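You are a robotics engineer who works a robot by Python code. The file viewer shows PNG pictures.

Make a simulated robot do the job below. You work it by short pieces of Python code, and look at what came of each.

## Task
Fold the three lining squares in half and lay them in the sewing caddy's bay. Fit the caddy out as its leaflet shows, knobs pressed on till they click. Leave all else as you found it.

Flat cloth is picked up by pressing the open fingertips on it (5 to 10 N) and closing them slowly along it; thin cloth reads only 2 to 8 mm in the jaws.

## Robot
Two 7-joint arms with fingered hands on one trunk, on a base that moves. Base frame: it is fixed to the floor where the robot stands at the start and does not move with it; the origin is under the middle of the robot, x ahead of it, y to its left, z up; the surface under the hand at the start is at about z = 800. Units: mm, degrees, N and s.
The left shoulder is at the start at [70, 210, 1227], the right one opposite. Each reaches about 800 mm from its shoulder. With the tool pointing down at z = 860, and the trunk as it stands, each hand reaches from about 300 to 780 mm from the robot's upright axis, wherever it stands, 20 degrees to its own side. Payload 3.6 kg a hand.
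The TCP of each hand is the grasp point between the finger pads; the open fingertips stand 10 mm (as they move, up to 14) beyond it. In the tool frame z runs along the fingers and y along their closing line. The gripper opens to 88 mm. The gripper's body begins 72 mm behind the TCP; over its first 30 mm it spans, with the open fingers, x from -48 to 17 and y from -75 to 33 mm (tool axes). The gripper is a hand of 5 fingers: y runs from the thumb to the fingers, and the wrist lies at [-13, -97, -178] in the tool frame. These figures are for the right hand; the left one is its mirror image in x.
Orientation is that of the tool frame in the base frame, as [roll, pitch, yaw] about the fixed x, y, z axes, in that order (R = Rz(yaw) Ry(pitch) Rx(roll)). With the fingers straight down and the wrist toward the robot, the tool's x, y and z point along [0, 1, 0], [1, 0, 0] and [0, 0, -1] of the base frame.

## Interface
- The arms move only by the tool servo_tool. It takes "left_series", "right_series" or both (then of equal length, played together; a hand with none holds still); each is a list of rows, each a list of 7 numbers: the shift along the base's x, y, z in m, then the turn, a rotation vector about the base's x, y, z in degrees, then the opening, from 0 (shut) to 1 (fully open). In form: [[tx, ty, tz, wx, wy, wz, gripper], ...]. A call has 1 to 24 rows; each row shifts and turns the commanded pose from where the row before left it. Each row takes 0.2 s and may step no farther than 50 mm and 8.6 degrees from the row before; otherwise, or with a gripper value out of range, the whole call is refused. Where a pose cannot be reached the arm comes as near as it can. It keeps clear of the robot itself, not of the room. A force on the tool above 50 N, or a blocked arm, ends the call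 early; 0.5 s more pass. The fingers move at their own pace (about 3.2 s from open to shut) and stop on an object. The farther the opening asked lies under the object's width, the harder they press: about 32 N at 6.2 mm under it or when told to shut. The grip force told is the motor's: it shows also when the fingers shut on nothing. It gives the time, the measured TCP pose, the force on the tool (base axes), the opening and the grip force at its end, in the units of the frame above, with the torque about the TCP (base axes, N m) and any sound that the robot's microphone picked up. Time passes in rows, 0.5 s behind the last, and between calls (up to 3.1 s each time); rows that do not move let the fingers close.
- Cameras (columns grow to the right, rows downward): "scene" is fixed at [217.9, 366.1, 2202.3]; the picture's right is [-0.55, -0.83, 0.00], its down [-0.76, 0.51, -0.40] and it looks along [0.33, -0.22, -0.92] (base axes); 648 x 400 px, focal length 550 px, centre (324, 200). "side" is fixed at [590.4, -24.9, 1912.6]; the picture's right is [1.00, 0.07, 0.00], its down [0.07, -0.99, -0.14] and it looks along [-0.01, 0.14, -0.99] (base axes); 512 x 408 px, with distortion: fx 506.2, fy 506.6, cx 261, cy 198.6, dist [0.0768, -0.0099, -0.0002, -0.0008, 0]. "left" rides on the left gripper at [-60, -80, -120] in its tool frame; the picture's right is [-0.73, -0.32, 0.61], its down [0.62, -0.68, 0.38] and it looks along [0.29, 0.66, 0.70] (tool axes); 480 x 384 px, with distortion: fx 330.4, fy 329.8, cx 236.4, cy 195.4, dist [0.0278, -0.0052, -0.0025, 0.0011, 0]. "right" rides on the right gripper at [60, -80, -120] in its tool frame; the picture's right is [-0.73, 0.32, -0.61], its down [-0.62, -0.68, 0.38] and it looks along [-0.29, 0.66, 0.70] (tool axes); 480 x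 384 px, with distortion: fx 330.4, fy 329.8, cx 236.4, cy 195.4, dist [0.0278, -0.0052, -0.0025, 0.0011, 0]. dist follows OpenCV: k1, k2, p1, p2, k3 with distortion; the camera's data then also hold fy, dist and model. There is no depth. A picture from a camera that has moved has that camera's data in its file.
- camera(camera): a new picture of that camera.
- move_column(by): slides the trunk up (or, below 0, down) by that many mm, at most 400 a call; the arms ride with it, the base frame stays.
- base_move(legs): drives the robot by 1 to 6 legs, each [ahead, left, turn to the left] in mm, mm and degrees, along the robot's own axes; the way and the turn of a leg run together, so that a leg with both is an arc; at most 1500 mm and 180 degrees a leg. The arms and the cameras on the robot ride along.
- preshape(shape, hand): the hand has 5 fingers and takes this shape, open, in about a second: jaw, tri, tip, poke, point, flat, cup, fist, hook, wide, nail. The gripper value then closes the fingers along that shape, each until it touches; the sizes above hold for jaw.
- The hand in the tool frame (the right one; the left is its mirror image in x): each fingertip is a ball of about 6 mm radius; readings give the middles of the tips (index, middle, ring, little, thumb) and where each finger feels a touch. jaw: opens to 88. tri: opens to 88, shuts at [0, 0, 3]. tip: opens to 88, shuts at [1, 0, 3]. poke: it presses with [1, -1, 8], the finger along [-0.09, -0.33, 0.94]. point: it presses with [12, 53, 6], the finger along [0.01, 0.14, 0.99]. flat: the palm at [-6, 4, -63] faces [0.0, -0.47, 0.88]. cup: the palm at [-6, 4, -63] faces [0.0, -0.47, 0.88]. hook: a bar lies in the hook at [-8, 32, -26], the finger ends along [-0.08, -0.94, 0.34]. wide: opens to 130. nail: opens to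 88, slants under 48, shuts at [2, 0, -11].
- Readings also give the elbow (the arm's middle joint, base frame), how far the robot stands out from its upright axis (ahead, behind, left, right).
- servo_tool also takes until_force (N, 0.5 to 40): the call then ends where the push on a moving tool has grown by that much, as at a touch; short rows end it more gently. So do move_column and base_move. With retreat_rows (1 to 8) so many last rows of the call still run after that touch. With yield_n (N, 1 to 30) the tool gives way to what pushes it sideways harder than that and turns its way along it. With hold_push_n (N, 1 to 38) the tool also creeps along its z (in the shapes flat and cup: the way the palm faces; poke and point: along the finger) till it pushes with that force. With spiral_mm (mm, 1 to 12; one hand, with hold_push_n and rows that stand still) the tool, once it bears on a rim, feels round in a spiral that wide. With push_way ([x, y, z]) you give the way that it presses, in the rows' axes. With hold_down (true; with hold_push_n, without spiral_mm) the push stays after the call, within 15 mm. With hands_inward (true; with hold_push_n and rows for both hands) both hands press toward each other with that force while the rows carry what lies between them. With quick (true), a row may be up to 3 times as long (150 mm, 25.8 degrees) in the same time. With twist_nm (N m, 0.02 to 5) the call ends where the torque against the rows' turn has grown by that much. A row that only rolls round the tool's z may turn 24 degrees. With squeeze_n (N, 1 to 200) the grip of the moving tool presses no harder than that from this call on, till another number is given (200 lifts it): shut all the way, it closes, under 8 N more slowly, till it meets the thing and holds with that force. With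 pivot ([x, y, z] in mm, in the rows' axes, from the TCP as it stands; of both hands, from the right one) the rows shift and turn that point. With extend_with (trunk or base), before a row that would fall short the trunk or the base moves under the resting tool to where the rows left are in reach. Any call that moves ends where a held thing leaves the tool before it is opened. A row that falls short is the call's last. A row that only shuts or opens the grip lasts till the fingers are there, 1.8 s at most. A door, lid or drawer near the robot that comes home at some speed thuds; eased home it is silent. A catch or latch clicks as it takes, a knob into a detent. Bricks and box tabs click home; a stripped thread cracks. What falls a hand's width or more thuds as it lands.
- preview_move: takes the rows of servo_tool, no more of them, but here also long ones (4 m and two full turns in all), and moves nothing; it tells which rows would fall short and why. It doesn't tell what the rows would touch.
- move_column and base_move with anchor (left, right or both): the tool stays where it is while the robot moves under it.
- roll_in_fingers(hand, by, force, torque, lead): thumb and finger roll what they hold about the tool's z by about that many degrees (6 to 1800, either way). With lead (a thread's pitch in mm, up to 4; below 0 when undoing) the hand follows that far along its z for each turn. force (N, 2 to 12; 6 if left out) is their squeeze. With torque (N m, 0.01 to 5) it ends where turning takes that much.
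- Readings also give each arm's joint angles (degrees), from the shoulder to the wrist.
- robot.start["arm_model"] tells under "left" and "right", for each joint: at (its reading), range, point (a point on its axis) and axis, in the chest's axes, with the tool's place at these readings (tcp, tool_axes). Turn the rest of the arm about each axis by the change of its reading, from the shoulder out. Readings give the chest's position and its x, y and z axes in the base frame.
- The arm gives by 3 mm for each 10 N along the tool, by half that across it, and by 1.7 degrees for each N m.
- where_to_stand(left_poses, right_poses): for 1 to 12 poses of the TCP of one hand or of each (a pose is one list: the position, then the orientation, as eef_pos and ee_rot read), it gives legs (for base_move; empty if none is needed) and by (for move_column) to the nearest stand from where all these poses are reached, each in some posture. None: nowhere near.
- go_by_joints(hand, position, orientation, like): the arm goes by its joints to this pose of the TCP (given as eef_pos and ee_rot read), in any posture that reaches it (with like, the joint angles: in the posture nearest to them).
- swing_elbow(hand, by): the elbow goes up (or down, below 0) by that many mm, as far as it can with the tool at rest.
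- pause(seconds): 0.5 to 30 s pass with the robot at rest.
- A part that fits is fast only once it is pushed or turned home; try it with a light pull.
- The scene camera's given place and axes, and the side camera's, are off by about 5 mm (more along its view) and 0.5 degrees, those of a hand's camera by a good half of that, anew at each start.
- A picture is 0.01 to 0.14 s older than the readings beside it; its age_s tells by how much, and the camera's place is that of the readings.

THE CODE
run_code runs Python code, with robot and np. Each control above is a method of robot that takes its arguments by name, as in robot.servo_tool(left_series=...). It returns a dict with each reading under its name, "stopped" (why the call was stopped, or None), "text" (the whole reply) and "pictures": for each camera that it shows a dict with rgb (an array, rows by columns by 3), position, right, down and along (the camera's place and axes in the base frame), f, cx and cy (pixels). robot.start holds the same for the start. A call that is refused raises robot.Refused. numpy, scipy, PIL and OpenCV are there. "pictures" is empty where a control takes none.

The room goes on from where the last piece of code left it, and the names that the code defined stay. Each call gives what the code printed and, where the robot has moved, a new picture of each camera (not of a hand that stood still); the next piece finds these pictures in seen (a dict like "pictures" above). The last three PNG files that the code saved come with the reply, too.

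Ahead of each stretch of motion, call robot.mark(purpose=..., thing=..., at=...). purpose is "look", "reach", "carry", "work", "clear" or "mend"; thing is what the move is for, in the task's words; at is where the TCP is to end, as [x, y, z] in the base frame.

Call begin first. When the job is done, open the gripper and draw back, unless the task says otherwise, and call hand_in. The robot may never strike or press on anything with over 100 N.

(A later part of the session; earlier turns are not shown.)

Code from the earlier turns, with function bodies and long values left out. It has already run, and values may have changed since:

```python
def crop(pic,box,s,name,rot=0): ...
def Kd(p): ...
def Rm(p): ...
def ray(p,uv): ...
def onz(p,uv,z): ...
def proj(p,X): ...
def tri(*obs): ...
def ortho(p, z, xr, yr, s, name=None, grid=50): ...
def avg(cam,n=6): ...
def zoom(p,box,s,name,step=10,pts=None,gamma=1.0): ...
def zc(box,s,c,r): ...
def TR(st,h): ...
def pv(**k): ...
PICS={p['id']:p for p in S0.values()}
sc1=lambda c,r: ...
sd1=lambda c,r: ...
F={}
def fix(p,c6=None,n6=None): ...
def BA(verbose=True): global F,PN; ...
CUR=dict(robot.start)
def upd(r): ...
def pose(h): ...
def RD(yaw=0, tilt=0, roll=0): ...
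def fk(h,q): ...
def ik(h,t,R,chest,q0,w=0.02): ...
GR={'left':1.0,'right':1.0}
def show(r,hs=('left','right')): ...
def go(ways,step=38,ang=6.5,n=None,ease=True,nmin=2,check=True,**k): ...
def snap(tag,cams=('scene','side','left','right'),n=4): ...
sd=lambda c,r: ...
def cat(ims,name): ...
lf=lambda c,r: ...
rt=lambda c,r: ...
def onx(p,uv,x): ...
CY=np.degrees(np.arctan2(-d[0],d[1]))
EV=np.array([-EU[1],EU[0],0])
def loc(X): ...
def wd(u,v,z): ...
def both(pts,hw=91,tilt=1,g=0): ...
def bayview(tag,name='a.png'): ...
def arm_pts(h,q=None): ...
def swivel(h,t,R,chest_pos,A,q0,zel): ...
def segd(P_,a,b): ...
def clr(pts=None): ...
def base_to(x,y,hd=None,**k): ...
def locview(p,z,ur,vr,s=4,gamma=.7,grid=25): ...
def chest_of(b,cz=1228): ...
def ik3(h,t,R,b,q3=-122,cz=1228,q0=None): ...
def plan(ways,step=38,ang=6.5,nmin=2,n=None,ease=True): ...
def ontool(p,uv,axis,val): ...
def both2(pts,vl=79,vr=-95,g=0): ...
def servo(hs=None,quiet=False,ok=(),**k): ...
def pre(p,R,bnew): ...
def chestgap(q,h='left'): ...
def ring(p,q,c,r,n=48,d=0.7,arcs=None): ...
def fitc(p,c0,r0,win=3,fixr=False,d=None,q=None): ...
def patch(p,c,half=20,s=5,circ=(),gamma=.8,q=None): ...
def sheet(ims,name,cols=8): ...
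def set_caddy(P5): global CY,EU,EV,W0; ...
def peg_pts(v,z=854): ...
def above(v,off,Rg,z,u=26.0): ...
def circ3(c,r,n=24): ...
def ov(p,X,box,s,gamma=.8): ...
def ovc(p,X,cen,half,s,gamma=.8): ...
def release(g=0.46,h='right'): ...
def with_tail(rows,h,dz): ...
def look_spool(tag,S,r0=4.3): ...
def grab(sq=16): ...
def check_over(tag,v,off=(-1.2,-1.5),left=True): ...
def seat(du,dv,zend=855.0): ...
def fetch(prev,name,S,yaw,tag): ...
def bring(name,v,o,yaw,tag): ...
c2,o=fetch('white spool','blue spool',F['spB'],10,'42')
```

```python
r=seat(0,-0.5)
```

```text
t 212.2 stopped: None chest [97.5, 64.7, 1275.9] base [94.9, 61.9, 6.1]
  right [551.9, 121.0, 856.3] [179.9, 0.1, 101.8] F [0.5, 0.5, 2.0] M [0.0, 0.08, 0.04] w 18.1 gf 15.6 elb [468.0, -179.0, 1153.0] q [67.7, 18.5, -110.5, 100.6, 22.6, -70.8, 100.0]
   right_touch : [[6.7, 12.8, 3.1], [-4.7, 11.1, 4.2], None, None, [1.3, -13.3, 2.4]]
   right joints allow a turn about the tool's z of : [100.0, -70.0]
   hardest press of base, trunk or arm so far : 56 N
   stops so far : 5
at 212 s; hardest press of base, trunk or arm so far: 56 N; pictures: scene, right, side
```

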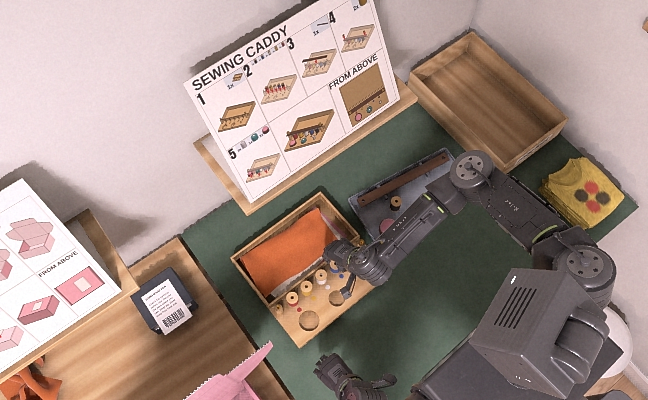

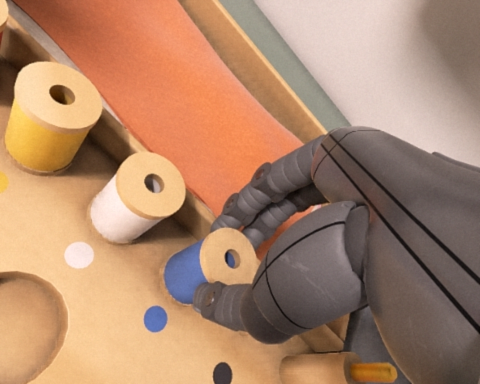

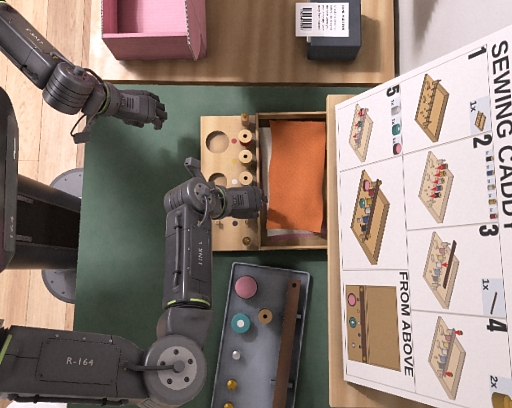

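```python
c2,o=fetch('blue spool','black spool',F['spK'],2,'44')
assert 14<CUR['right_gripper_width']<25 and np.abs(o[:2]).max()<4
c2=bring('black spool',-92,o,25,'45')
```

```text
t 217.5 stopped: None chest [97.8, 63.4, 1275.8] base [94.9, 61.9, 6.1]
  right [608.2, -115.6, 840.5] [179.9, 0.0, 92.1] F [0.7, 0.6, 1.0] M [-0.09, 0.15, 0.0] w 41.9 gf 0.0 elb [402.0, -343.0, 1191.0] q [69.0, 52.4, -113.1, 104.6, 17.5, -50.5, 95.5]
   right joints allow a turn about the tool's z of : [120.0, -170.0]
   hardest press of base, trunk or arm so far : 56 N
   stops so far : 5
[ 608.2 -114.9  846.7] 4.35 11.3 in tool [ 0.7  0.  -6.2]
w 18.3 gf 15.8 touch [[5.2, 10.8, 4.2], [-6.5, 11.5, 2.9], None, None, [0.8, -13.6, 2.2]]
[ 607.1 -114.7  846.7] 4.38 11.4 in tool [ 0.5 -1.1 -6. ]
t 222.0 stopped: None chest [97.9, 63.9, 1276.2] base [94.9, 61.9, 6.1]
  right [556.0, 77.7, 896.3] [-179.8, -0.1, 114.8] F [-0.3, 0.6, 0.8] M [-0.11, 0.0, -0.01] w 18.3 gf 16.0 elb [466.0, -242.0, 1193.0] q [74.8, 30.8, -111.8, 111.6, 25.2, -60.7, 87.4]
   right_touch : [[6.0, 10.4, 3.5], [-5.5, 11.4, 3.0], None, None, [0.7, -15.3, 2.1]]
   right joints allow a turn about the tool's z of : [120.0, -50.0]
   hardest press of base, trunk or arm so far : 56 N
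   stops so far : 5
[554.5  77.8 902.6] 4.33 11.6 in tool [ 0.7 -1.3 -6.3] loc [ 25.3 -90.9 902.6]
at 222 s; hardest press of base, trunk or arm so far: 56 N; pictures: scene, right, side, a.png
```

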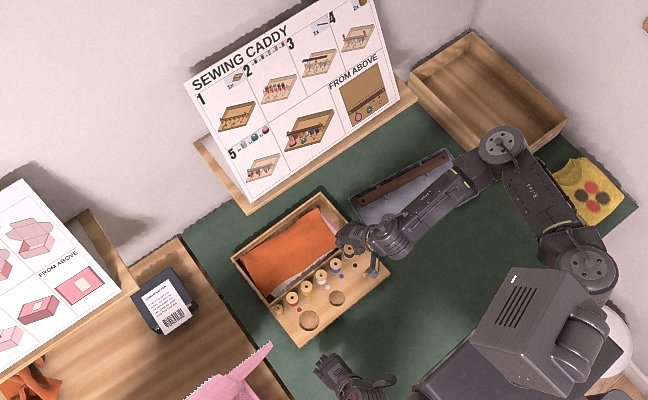

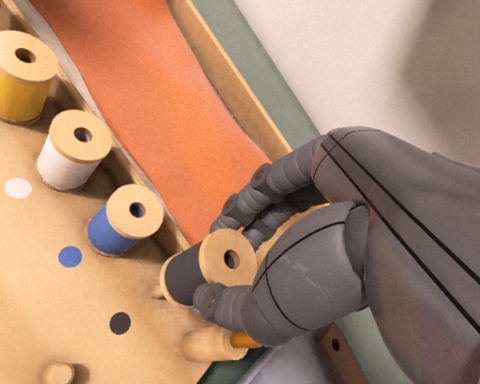

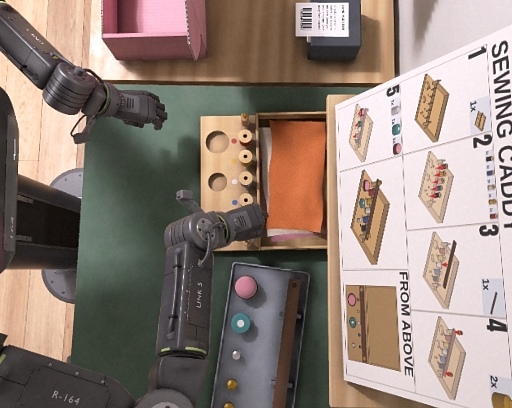

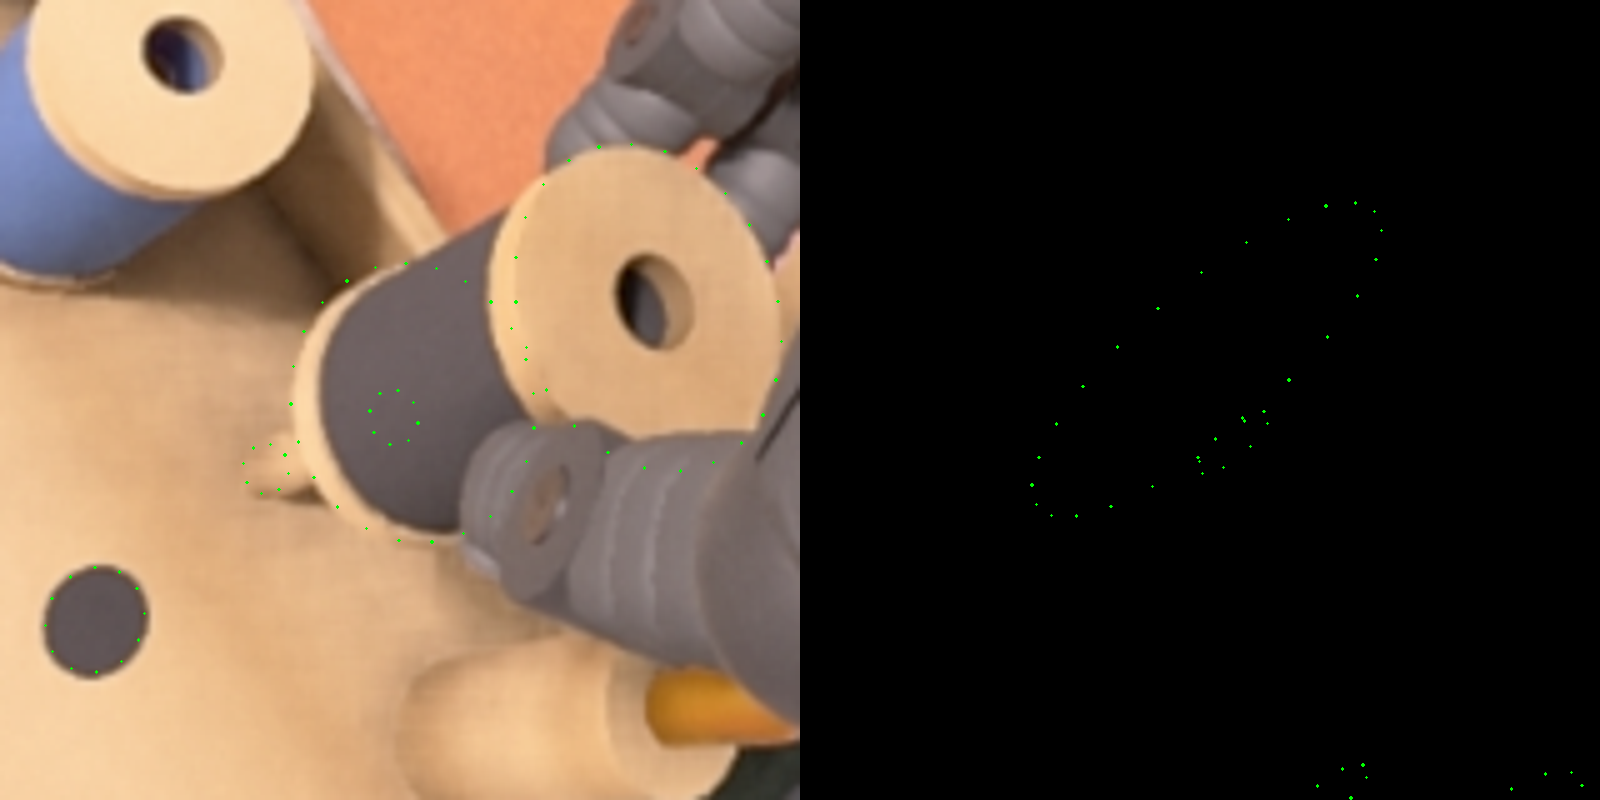

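```python
r=seat(0.5,-1.0)
snap('46',['right','side','scene'],4)
```

```text
t 224.5 stopped: None chest [97.4, 64.0, 1276.3] base [94.9, 61.9, 6.1]
  right [556.4, 76.6, 856.1] [-179.9, -0.1, 114.7] F [0.6, -0.2, 3.9] M [-0.11, 0.09, 0.01] w 18.3 gf 15.8 elb [459.0, -236.0, 1167.0] q [69.4, 29.4, -112.3, 105.9, 20.1, -57.5, 88.3]
   right_touch : [[6.3, 11.2, 2.6], [-6.1, 11.3, 3.9], None, None, [1.0, -15.1, 1.9]]
   right joints allow a turn about the tool's z of : [120.0, -60.0]
   hardest press of base, trunk or arm so far : 56 N
   stops so far : 5
at 225 s; hardest press of base, trunk or arm so far: 56 N; pictures: scene, right, side
```

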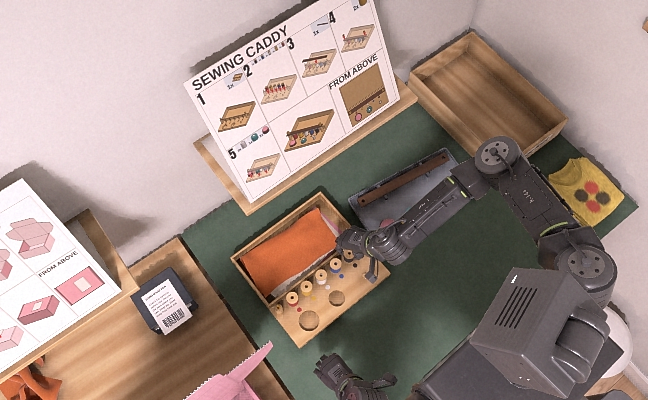

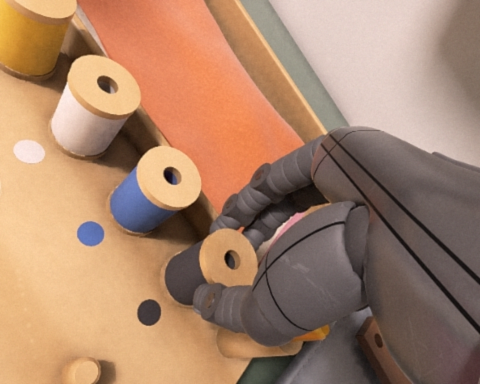

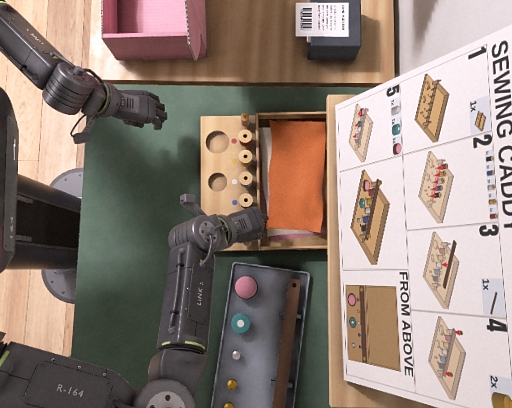

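```python
print([k for k in PICS if k.startswith('right')][-16:])
for nm,h in [('right34','barL'),('right35','barL'),('right44','barL'),('right44g','barL'),('right40','barR'),('right42','barR'),('right45','barL'),('right46','barL'),('right43','barL'),('side33','barL')]:
    p=PICS[nm]; uv=proj(fix(p),F[h])[0]
    if 5<uv[0]<475 and 5<uv[1]<379:
        c,r_,sc,uv=fitc(p,F[h]*[1,1,0]+[0,0,824],4.8,win=2); print(nm,h,c,round(r_,2),round(sc,1),uv)
bL=F['barL']*[1,1,0]; bR=F['barR']*[1,1,0]; e=(bL-bR)/np.linalg.norm(bL-bR); n=np.array([e[1],-e[0],0]); bc=(bL+bR)/2
def barpts(bc,e,ztop,th=8,hw=12,hl=143):
    n=np.array([e[1],-e[0],0]); X=[]
    for s in np.arange(-hl,hl+.1,hl/22):
        X+= [bc+e*s+n*hw+[0,0,ztop],bc+e*s-n*hw+[0,0,ztop],bc+e*s-n*hw+[0,0,ztop-th]]
    for s in(-hl,hl):
        for w in np.linspace(-hw,hw,7): X.append(bc+e*s+n*w+[0,0,ztop])
    return np.r_[np.array(X),circ3(bc+e*133+[0,0,ztop],4.8,12),circ3(bc-e*133+[0,0,ztop],4.8,12)]
X=barpts(bc,e,824)
cat([ov(PICS['right44'],X,(130,40,290,240),5,.6),ov(PICS['right42'],X,(90,20,290,220),5,.6)],'a.png')
```

```text
['right34', 'right35', 'right36', 'right37', 'right38', 'right39', 'right40', 'right40g', 'right41', 'right42', 'right42g', 'right43', 'right44', 'right44g', 'right45', 'right46']
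right34 barL [666.3 -48.  824. ] 4.88 8.6 [154.3  36.1]
right35 barL [666.3 -48.1 824. ] 4.87 8.7 [154.   36.1]
right44 barL [666.2 -48.  824. ] 4.88 8.2 [159.2 112.4]
right44g barL [666.1 -48.  824. ] 4.9 8.4 [159.4 113.3]
right40 barR [ 646.7 -313.7  824. ] 5.07 2.3 [323.9 323. ]
right42 barR [ 648.6 -311.4  824. ] 4.54 4.9 [261.1 217.6]
right45 barL [666.4 -48.9 824. ] 4.93 7.2 [335.5 344.3]
right46 barL [666.3 -48.5 824. ] 4.92 7.0 [378.2 340. ]
right43 barL [666.2 -48.5 824. ] 4.78 7.4 [359.8 328.9]
side33 barL [665.8 -47.8 824. ] 4.69 7.0 [293.7 284.7]
at 225 s; hardest press of base, trunk or arm so far: 56 N; pictures: a.png
```

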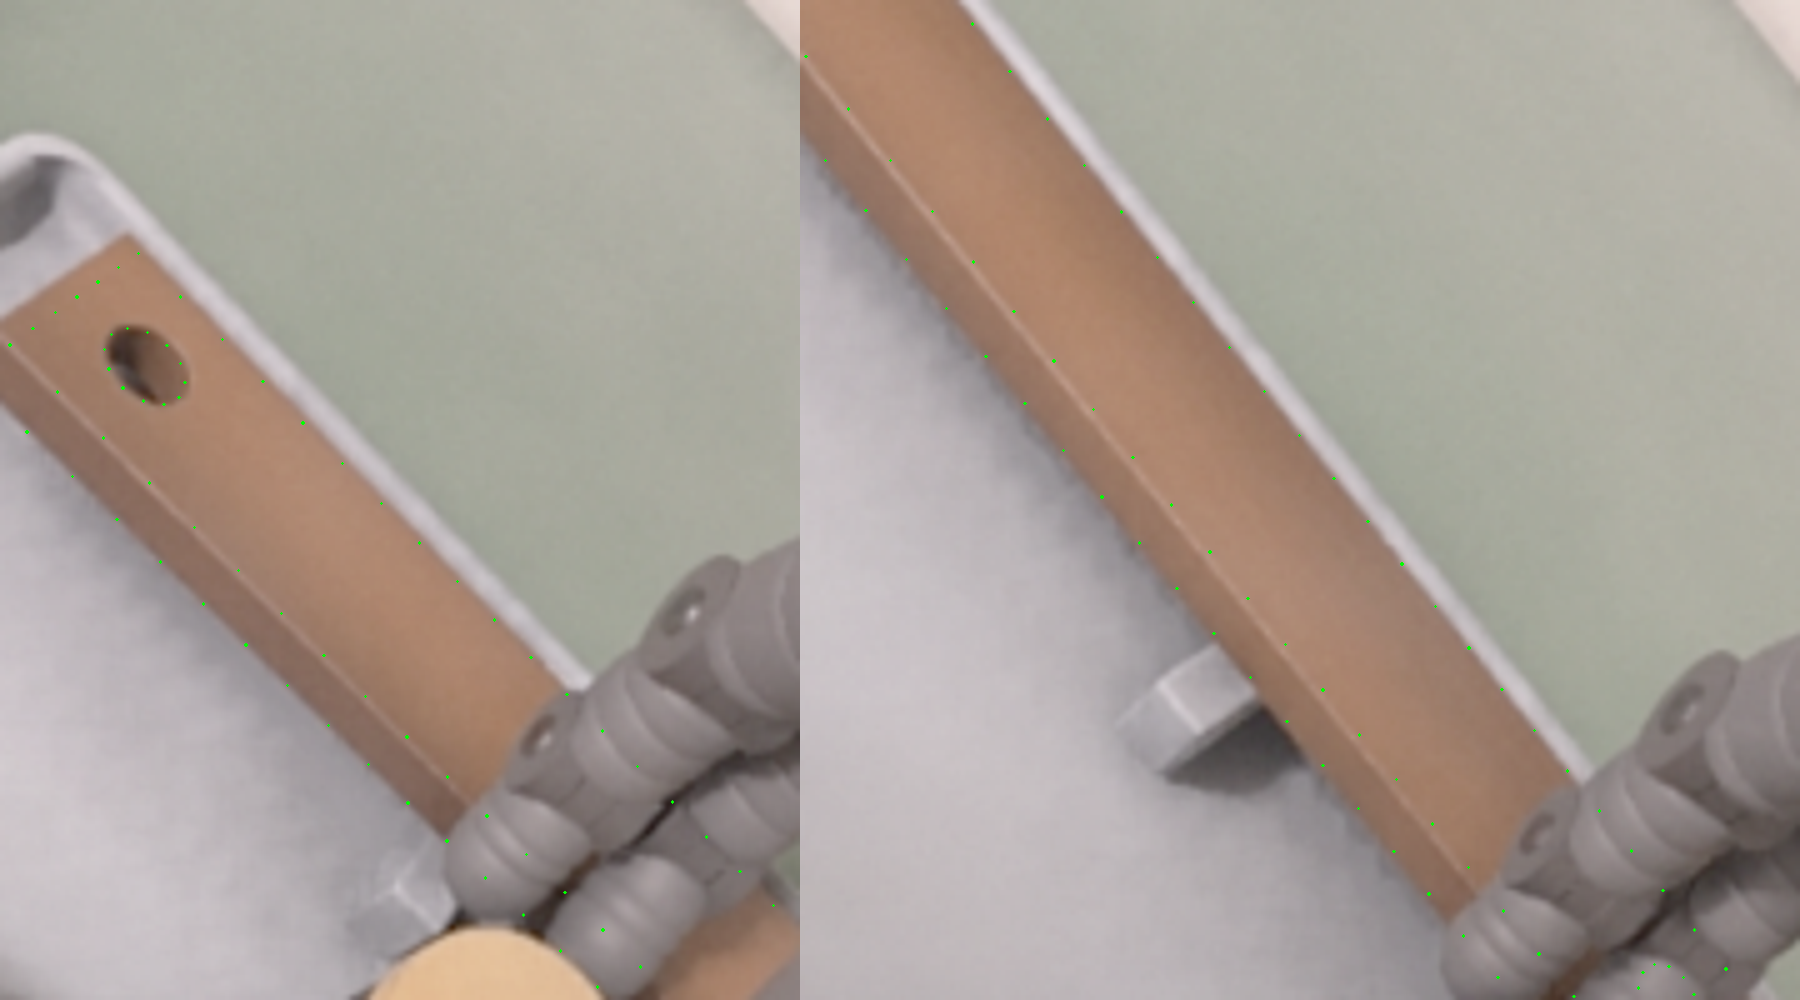

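```python
ims=[]
def pinX(v,u=25.7): return np.r_[circ3(wd(u,v,884),2.8,10),circ3(wd(u,v,866),4,12),circ3(wd(u,v,866),9,20)]
for nm,v in [('right36',133),('right37',133),('right39',133),('right41',133),('left33',133),('right33',-133),('right43',-133),('right38',-133)]:
    p=PICS[nm]; ims.append(ovc(p,pinX(v),wd(25.7,v,876),25,9))
sheet(ims,'a.png',4)
```

```text
at 225 s; hardest press of base, trunk or arm so far: 56 N; pictures: a.png
```

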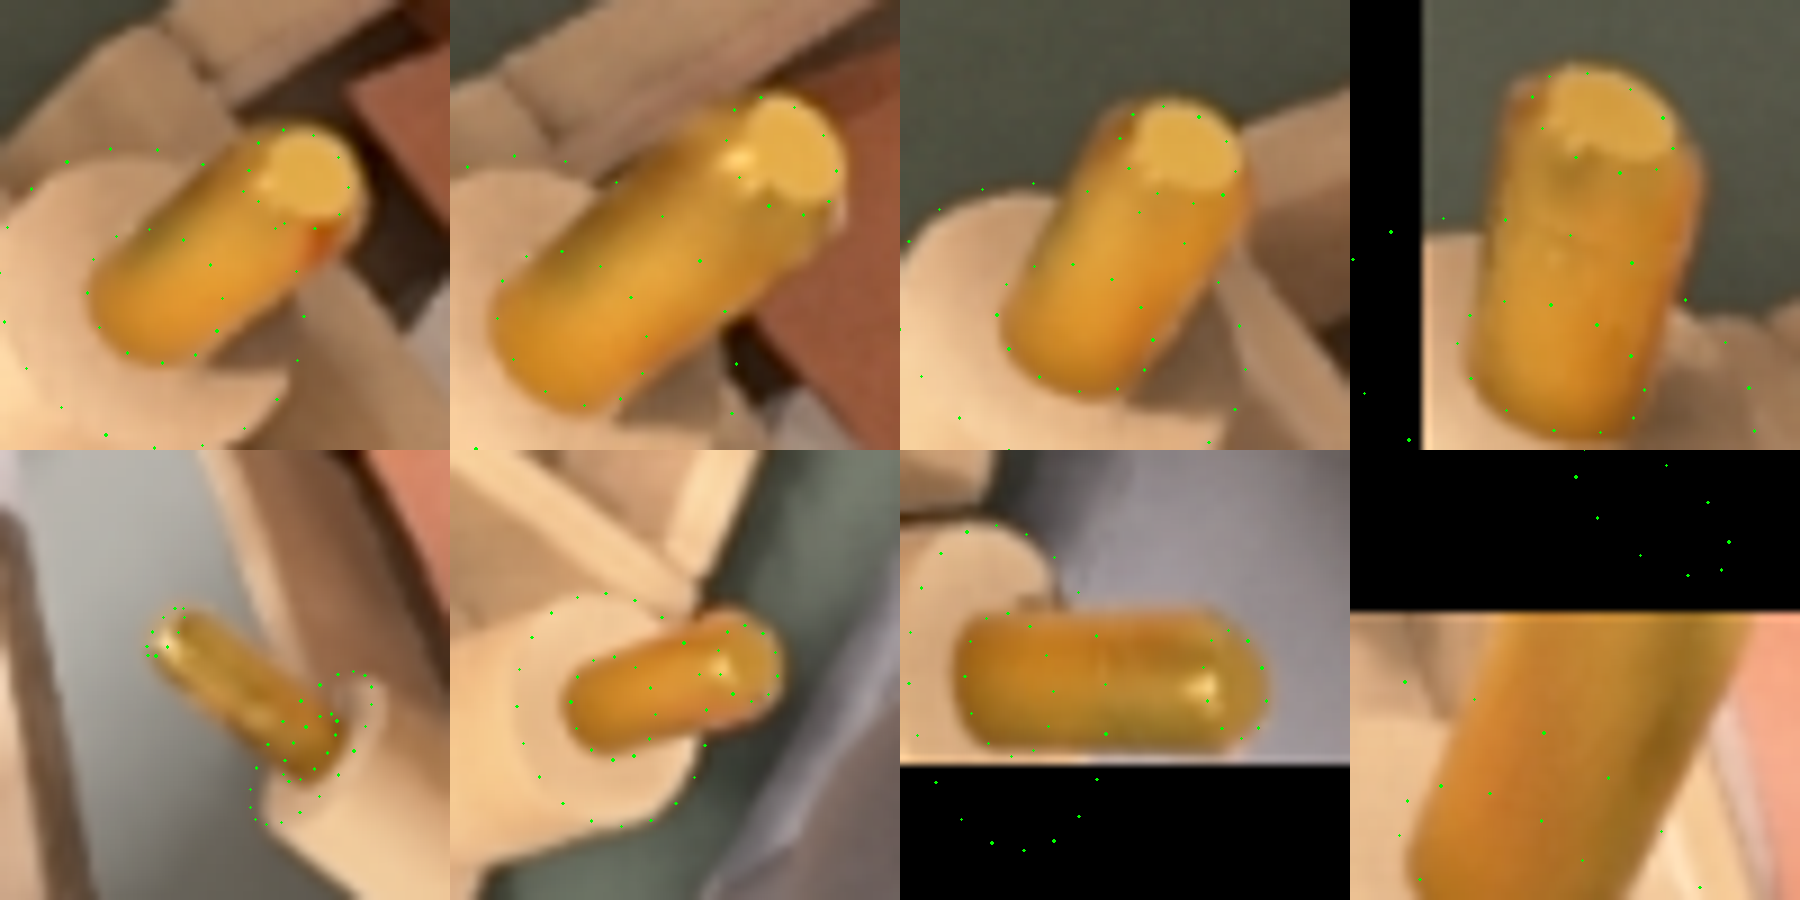

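```python
t0,R0=pose('right')
bL=np.array([666.2,-48.1,0]); bR=np.array([649.0,-313.5,0]); e=(bL-bR)/np.linalg.norm(bL-bR); bc=(bL+bR)/2
yb=np.degrees(np.arctan2(-e[0],e[1])); print(yb,bc)
Rg=RD(yb); g=bc+[0.3,0.3,822.9]
robot.mark(purpose='clear',thing='black spool',at=(t0+[0,0,48]).tolist())
release(0.45)
robot.mark(purpose='reach',thing='bar',at=g.tolist())
W={'right':[(t0+[0,0,46],R0,None),(np.array([585,10,912.]),None,None),(np.array([640,-135,880.]),Rg,None),(g+[0,0,26],Rg,None)]}
rows=with_tail(plan(W,step=39),'right',[-11,-9,-6])
P=np.cumsum(np.array(rows['right_series'])[:,:3],0)*1000+t0; print(P.round(0))
p=robot.preview_move(**rows); assert 'every row is in reach' in p['text'],p['text']
r=servo(**rows)
snap('47',['right','side'],4)
X=barpts(bc,e,824,hw=12.5,hl=146)
ov(PICS['right47'],X,(0,0,480,384),3,.7).save('a.png')
```

```text
-3.7080300430688995 [ 657.6 -180.8    0. ]
[[ 556.   77.  881.]
 [ 557.   76.  905.]
 [ 570.   46.  911.]
 [ 586.    7.  913.]
 [ 598.  -23.  911.]
 [ 609.  -53.  906.]
 [ 620.  -83.  899.]
 [ 631. -112.  889.]
 [ 642. -141.  879.]
 [ 653. -168.  860.]
 [ 658. -180.  850.]
 [ 658. -180.  839.]
 [ 658. -180.  830.]
 [ 658. -180.  824.]]
t 229.5 stopped: None chest [97.9, 63.2, 1275.5] base [94.9, 61.9, 6.1]
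  right [658.2, -180.9, 823.5] [179.9, -0.1, 86.5] F [0.9, 0.2, 0.7] M [-0.03, 0.16, 0.02] w 40.3 gf 0.0 elb [399.0, -346.0, 1190.0] q [68.4, 53.1, -112.1, 90.2, 23.0, -40.0, 91.8]
   right joints allow a turn about the tool's z of : [120.0, -110.0]
   hardest press of base, trunk or arm so far : 56 N
   stops so far : 5
at 229 s; hardest press of base, trunk or arm so far: 56 N; pictures: scene, right, side, a.png
```

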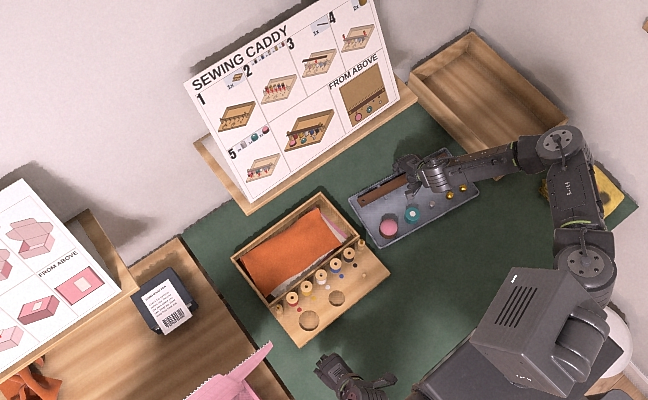

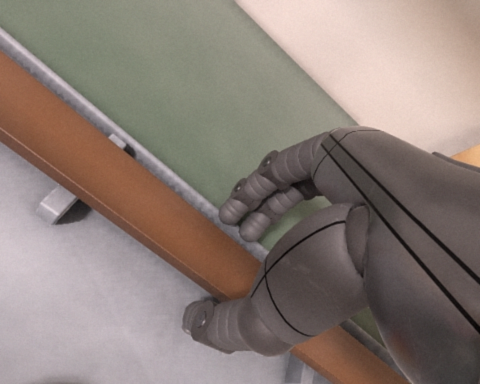

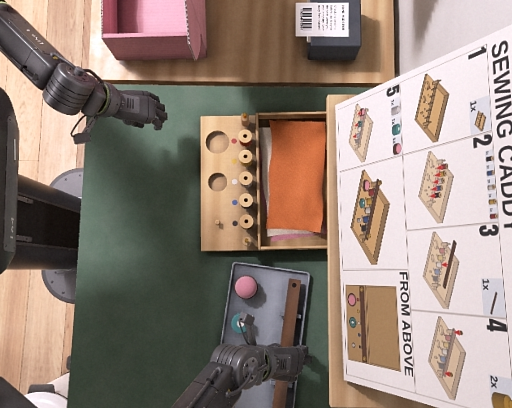

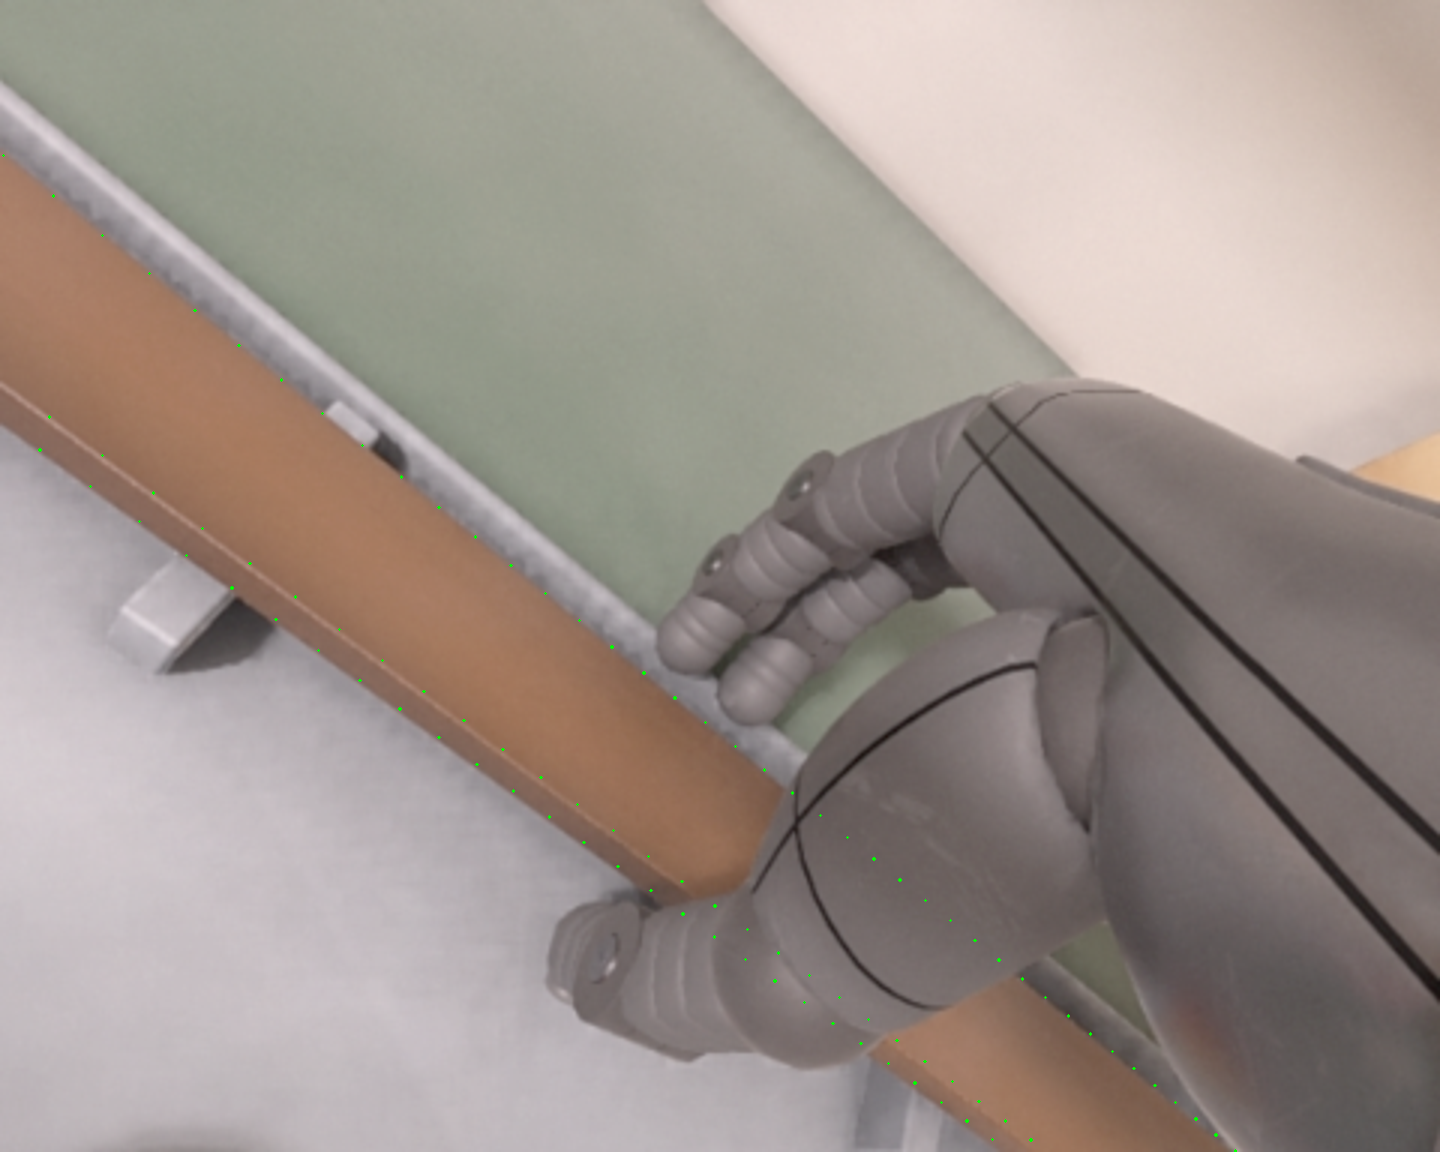

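```python
r=servo(right_series=[[-0.0003,0,-0.0008,0,0,0,0.0],[0,0,0,0,0,0,0.0]],squeeze_n=20); GR['right']=0.0
print(CUR['right_fingertips'])
snap('48',['right','side'],4)
cat([ov(PICS['right48'],X,(0,0,480,384),3,.7),ov(PICS['side48'],X,(270,270,320,408),8,.7)],'a.png')
```

```text
t 231.4 stopped: None chest [97.9, 63.2, 1275.5] base [94.9, 61.9, 6.1]
  right [657.7, -181.2, 821.9] [179.9, -0.1, 86.5] F [0.3, 0.0, 0.1] M [0.0, 0.05, 0.03] w 19.5 gf 20.0 elb [399.0, -345.0, 1189.0] q [68.1, 53.0, -112.0, 90.1, 22.7, -39.9, 92.0]
   right_touch : [[8.0, 13.4, 2.6], [-7.0, 13.0, 2.3], None, None, [0.2, -12.5, 2.3]]
   right joints allow a turn about the tool's z of : [120.0, -110.0]
   hardest press of base, trunk or arm so far : 56 N
   stops so far : 5
[[7.8, 17.0, 2.3], [-8.0, 17.3, 3.3], [-20.5, -5.9, -51.7], [-31.2, -6.0, -56.4], [0.6, -16.0, 2.2]]
at 231 s; hardest press of base, trunk or arm so far: 56 N; pictures: scene, right, side, a.png
```

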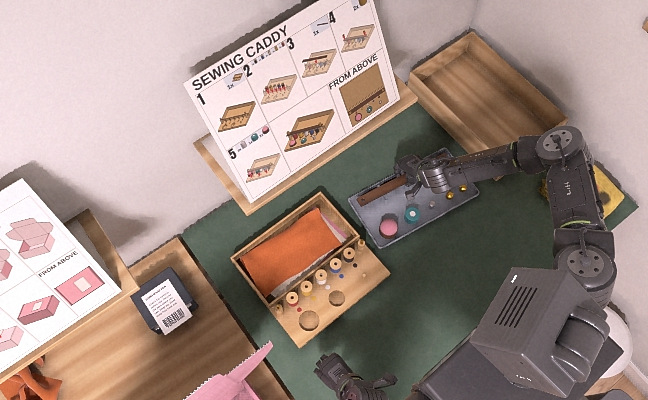

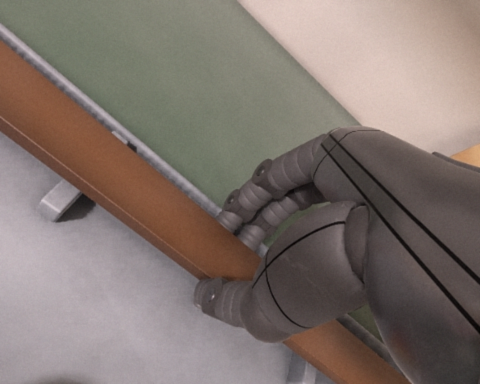

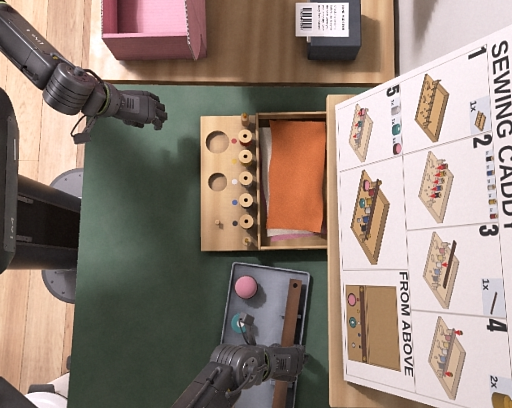

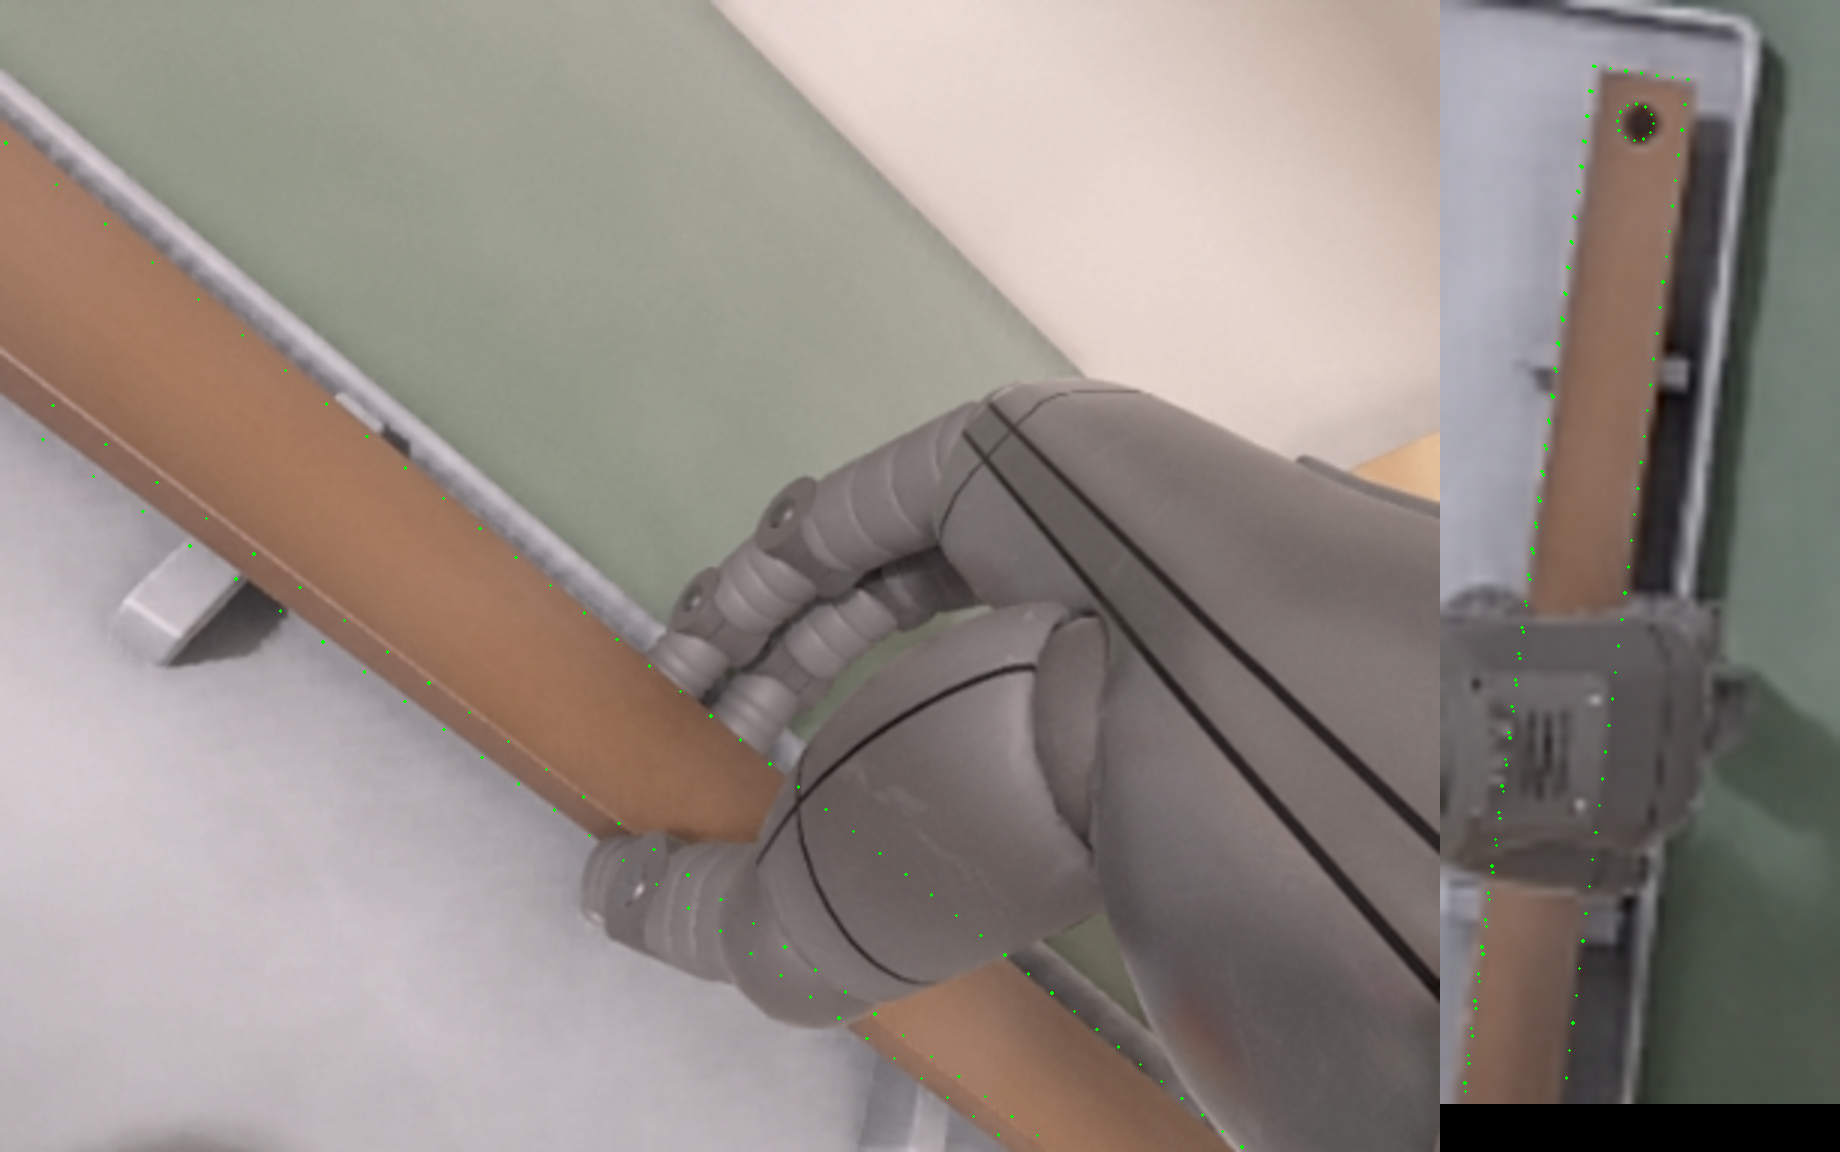

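```python
t0,R0=pose('right'); Rg=RD(CY+1.1); T=wd(26.0-0.3,0-0.3,899)
robot.mark(purpose='carry',thing='bar',at=[T[0],T[1],871])
W={'right':[(t0+[0,0,45],R0,None),(np.array([630,-75,912.]),None,None),(np.array([568,115,918.]),Rg,None),(T,Rg,None)]}
rows=plan(W,step=34)
P=np.cumsum(np.array(rows['right_series'])[:,:3],0)*1000+t0; print(P.round(0))
p=robot.preview_move(**rows); assert 'every row is in reach' in p['text'],p['text']
r=servo(**rows)
snap('49',['right','side','left','scene'],6)
t,R=pose('right')
X=barpts(wd(26,0,0),EV,t[2]+2.1,hw=12.5,hl=146)
cat([ov(PICS['right49'],X,(0,0,480,384),3,.7),ov(PICS['side49'],X,(225,100,270,260),7,.7)],'a.png')
ov(PICS['left49'],np.r_[X,pinX(133,26)],(100,0,260,130),8,.7).save('b.png')
```

```text
[[ 658. -181.  843.]
 [ 658. -181.  870.]
 [ 653. -163.  888.]
 [ 644. -129.  902.]
 [ 634.  -91.  910.]
 [ 625.  -59.  913.]
 [ 616.  -28.  915.]
 [ 606.    3.  916.]
 [ 596.   35.  917.]
 [ 585.   66.  918.]
 [ 575.   97.  918.]
 [ 564.  127.  917.]
 [ 552.  155.  905.]
 [ 547.  168.  899.]]
t 235.4 stopped: None chest [98.0, 64.9, 1276.5] base [94.9, 61.9, 6.1]
  right [546.8, 168.8, 899.3] [-179.9, 0.4, 96.3] F [-0.1, 0.8, 0.5] M [-0.1, 0.03, -0.03] w 19.5 gf 20.0 elb [488.0, -114.9, 1207.0] q [79.2, 6.6, -115.9, 98.6, 36.1, -75.3, 111.0]
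   right_touch : [[7.7, 12.9, 3.1], [-8.8, 13.7, 3.7], None, None, [0.2, -13.1, 2.2]]
   right joints allow a turn about the tool's z of : [70.0, -80.0]
   hardest press of base, trunk or arm so far : 56 N
   stops so far : 5
at 235 s; hardest press of base, trunk or arm so far: 56 N; pictures: scene, right, side, a.png, b.png
```

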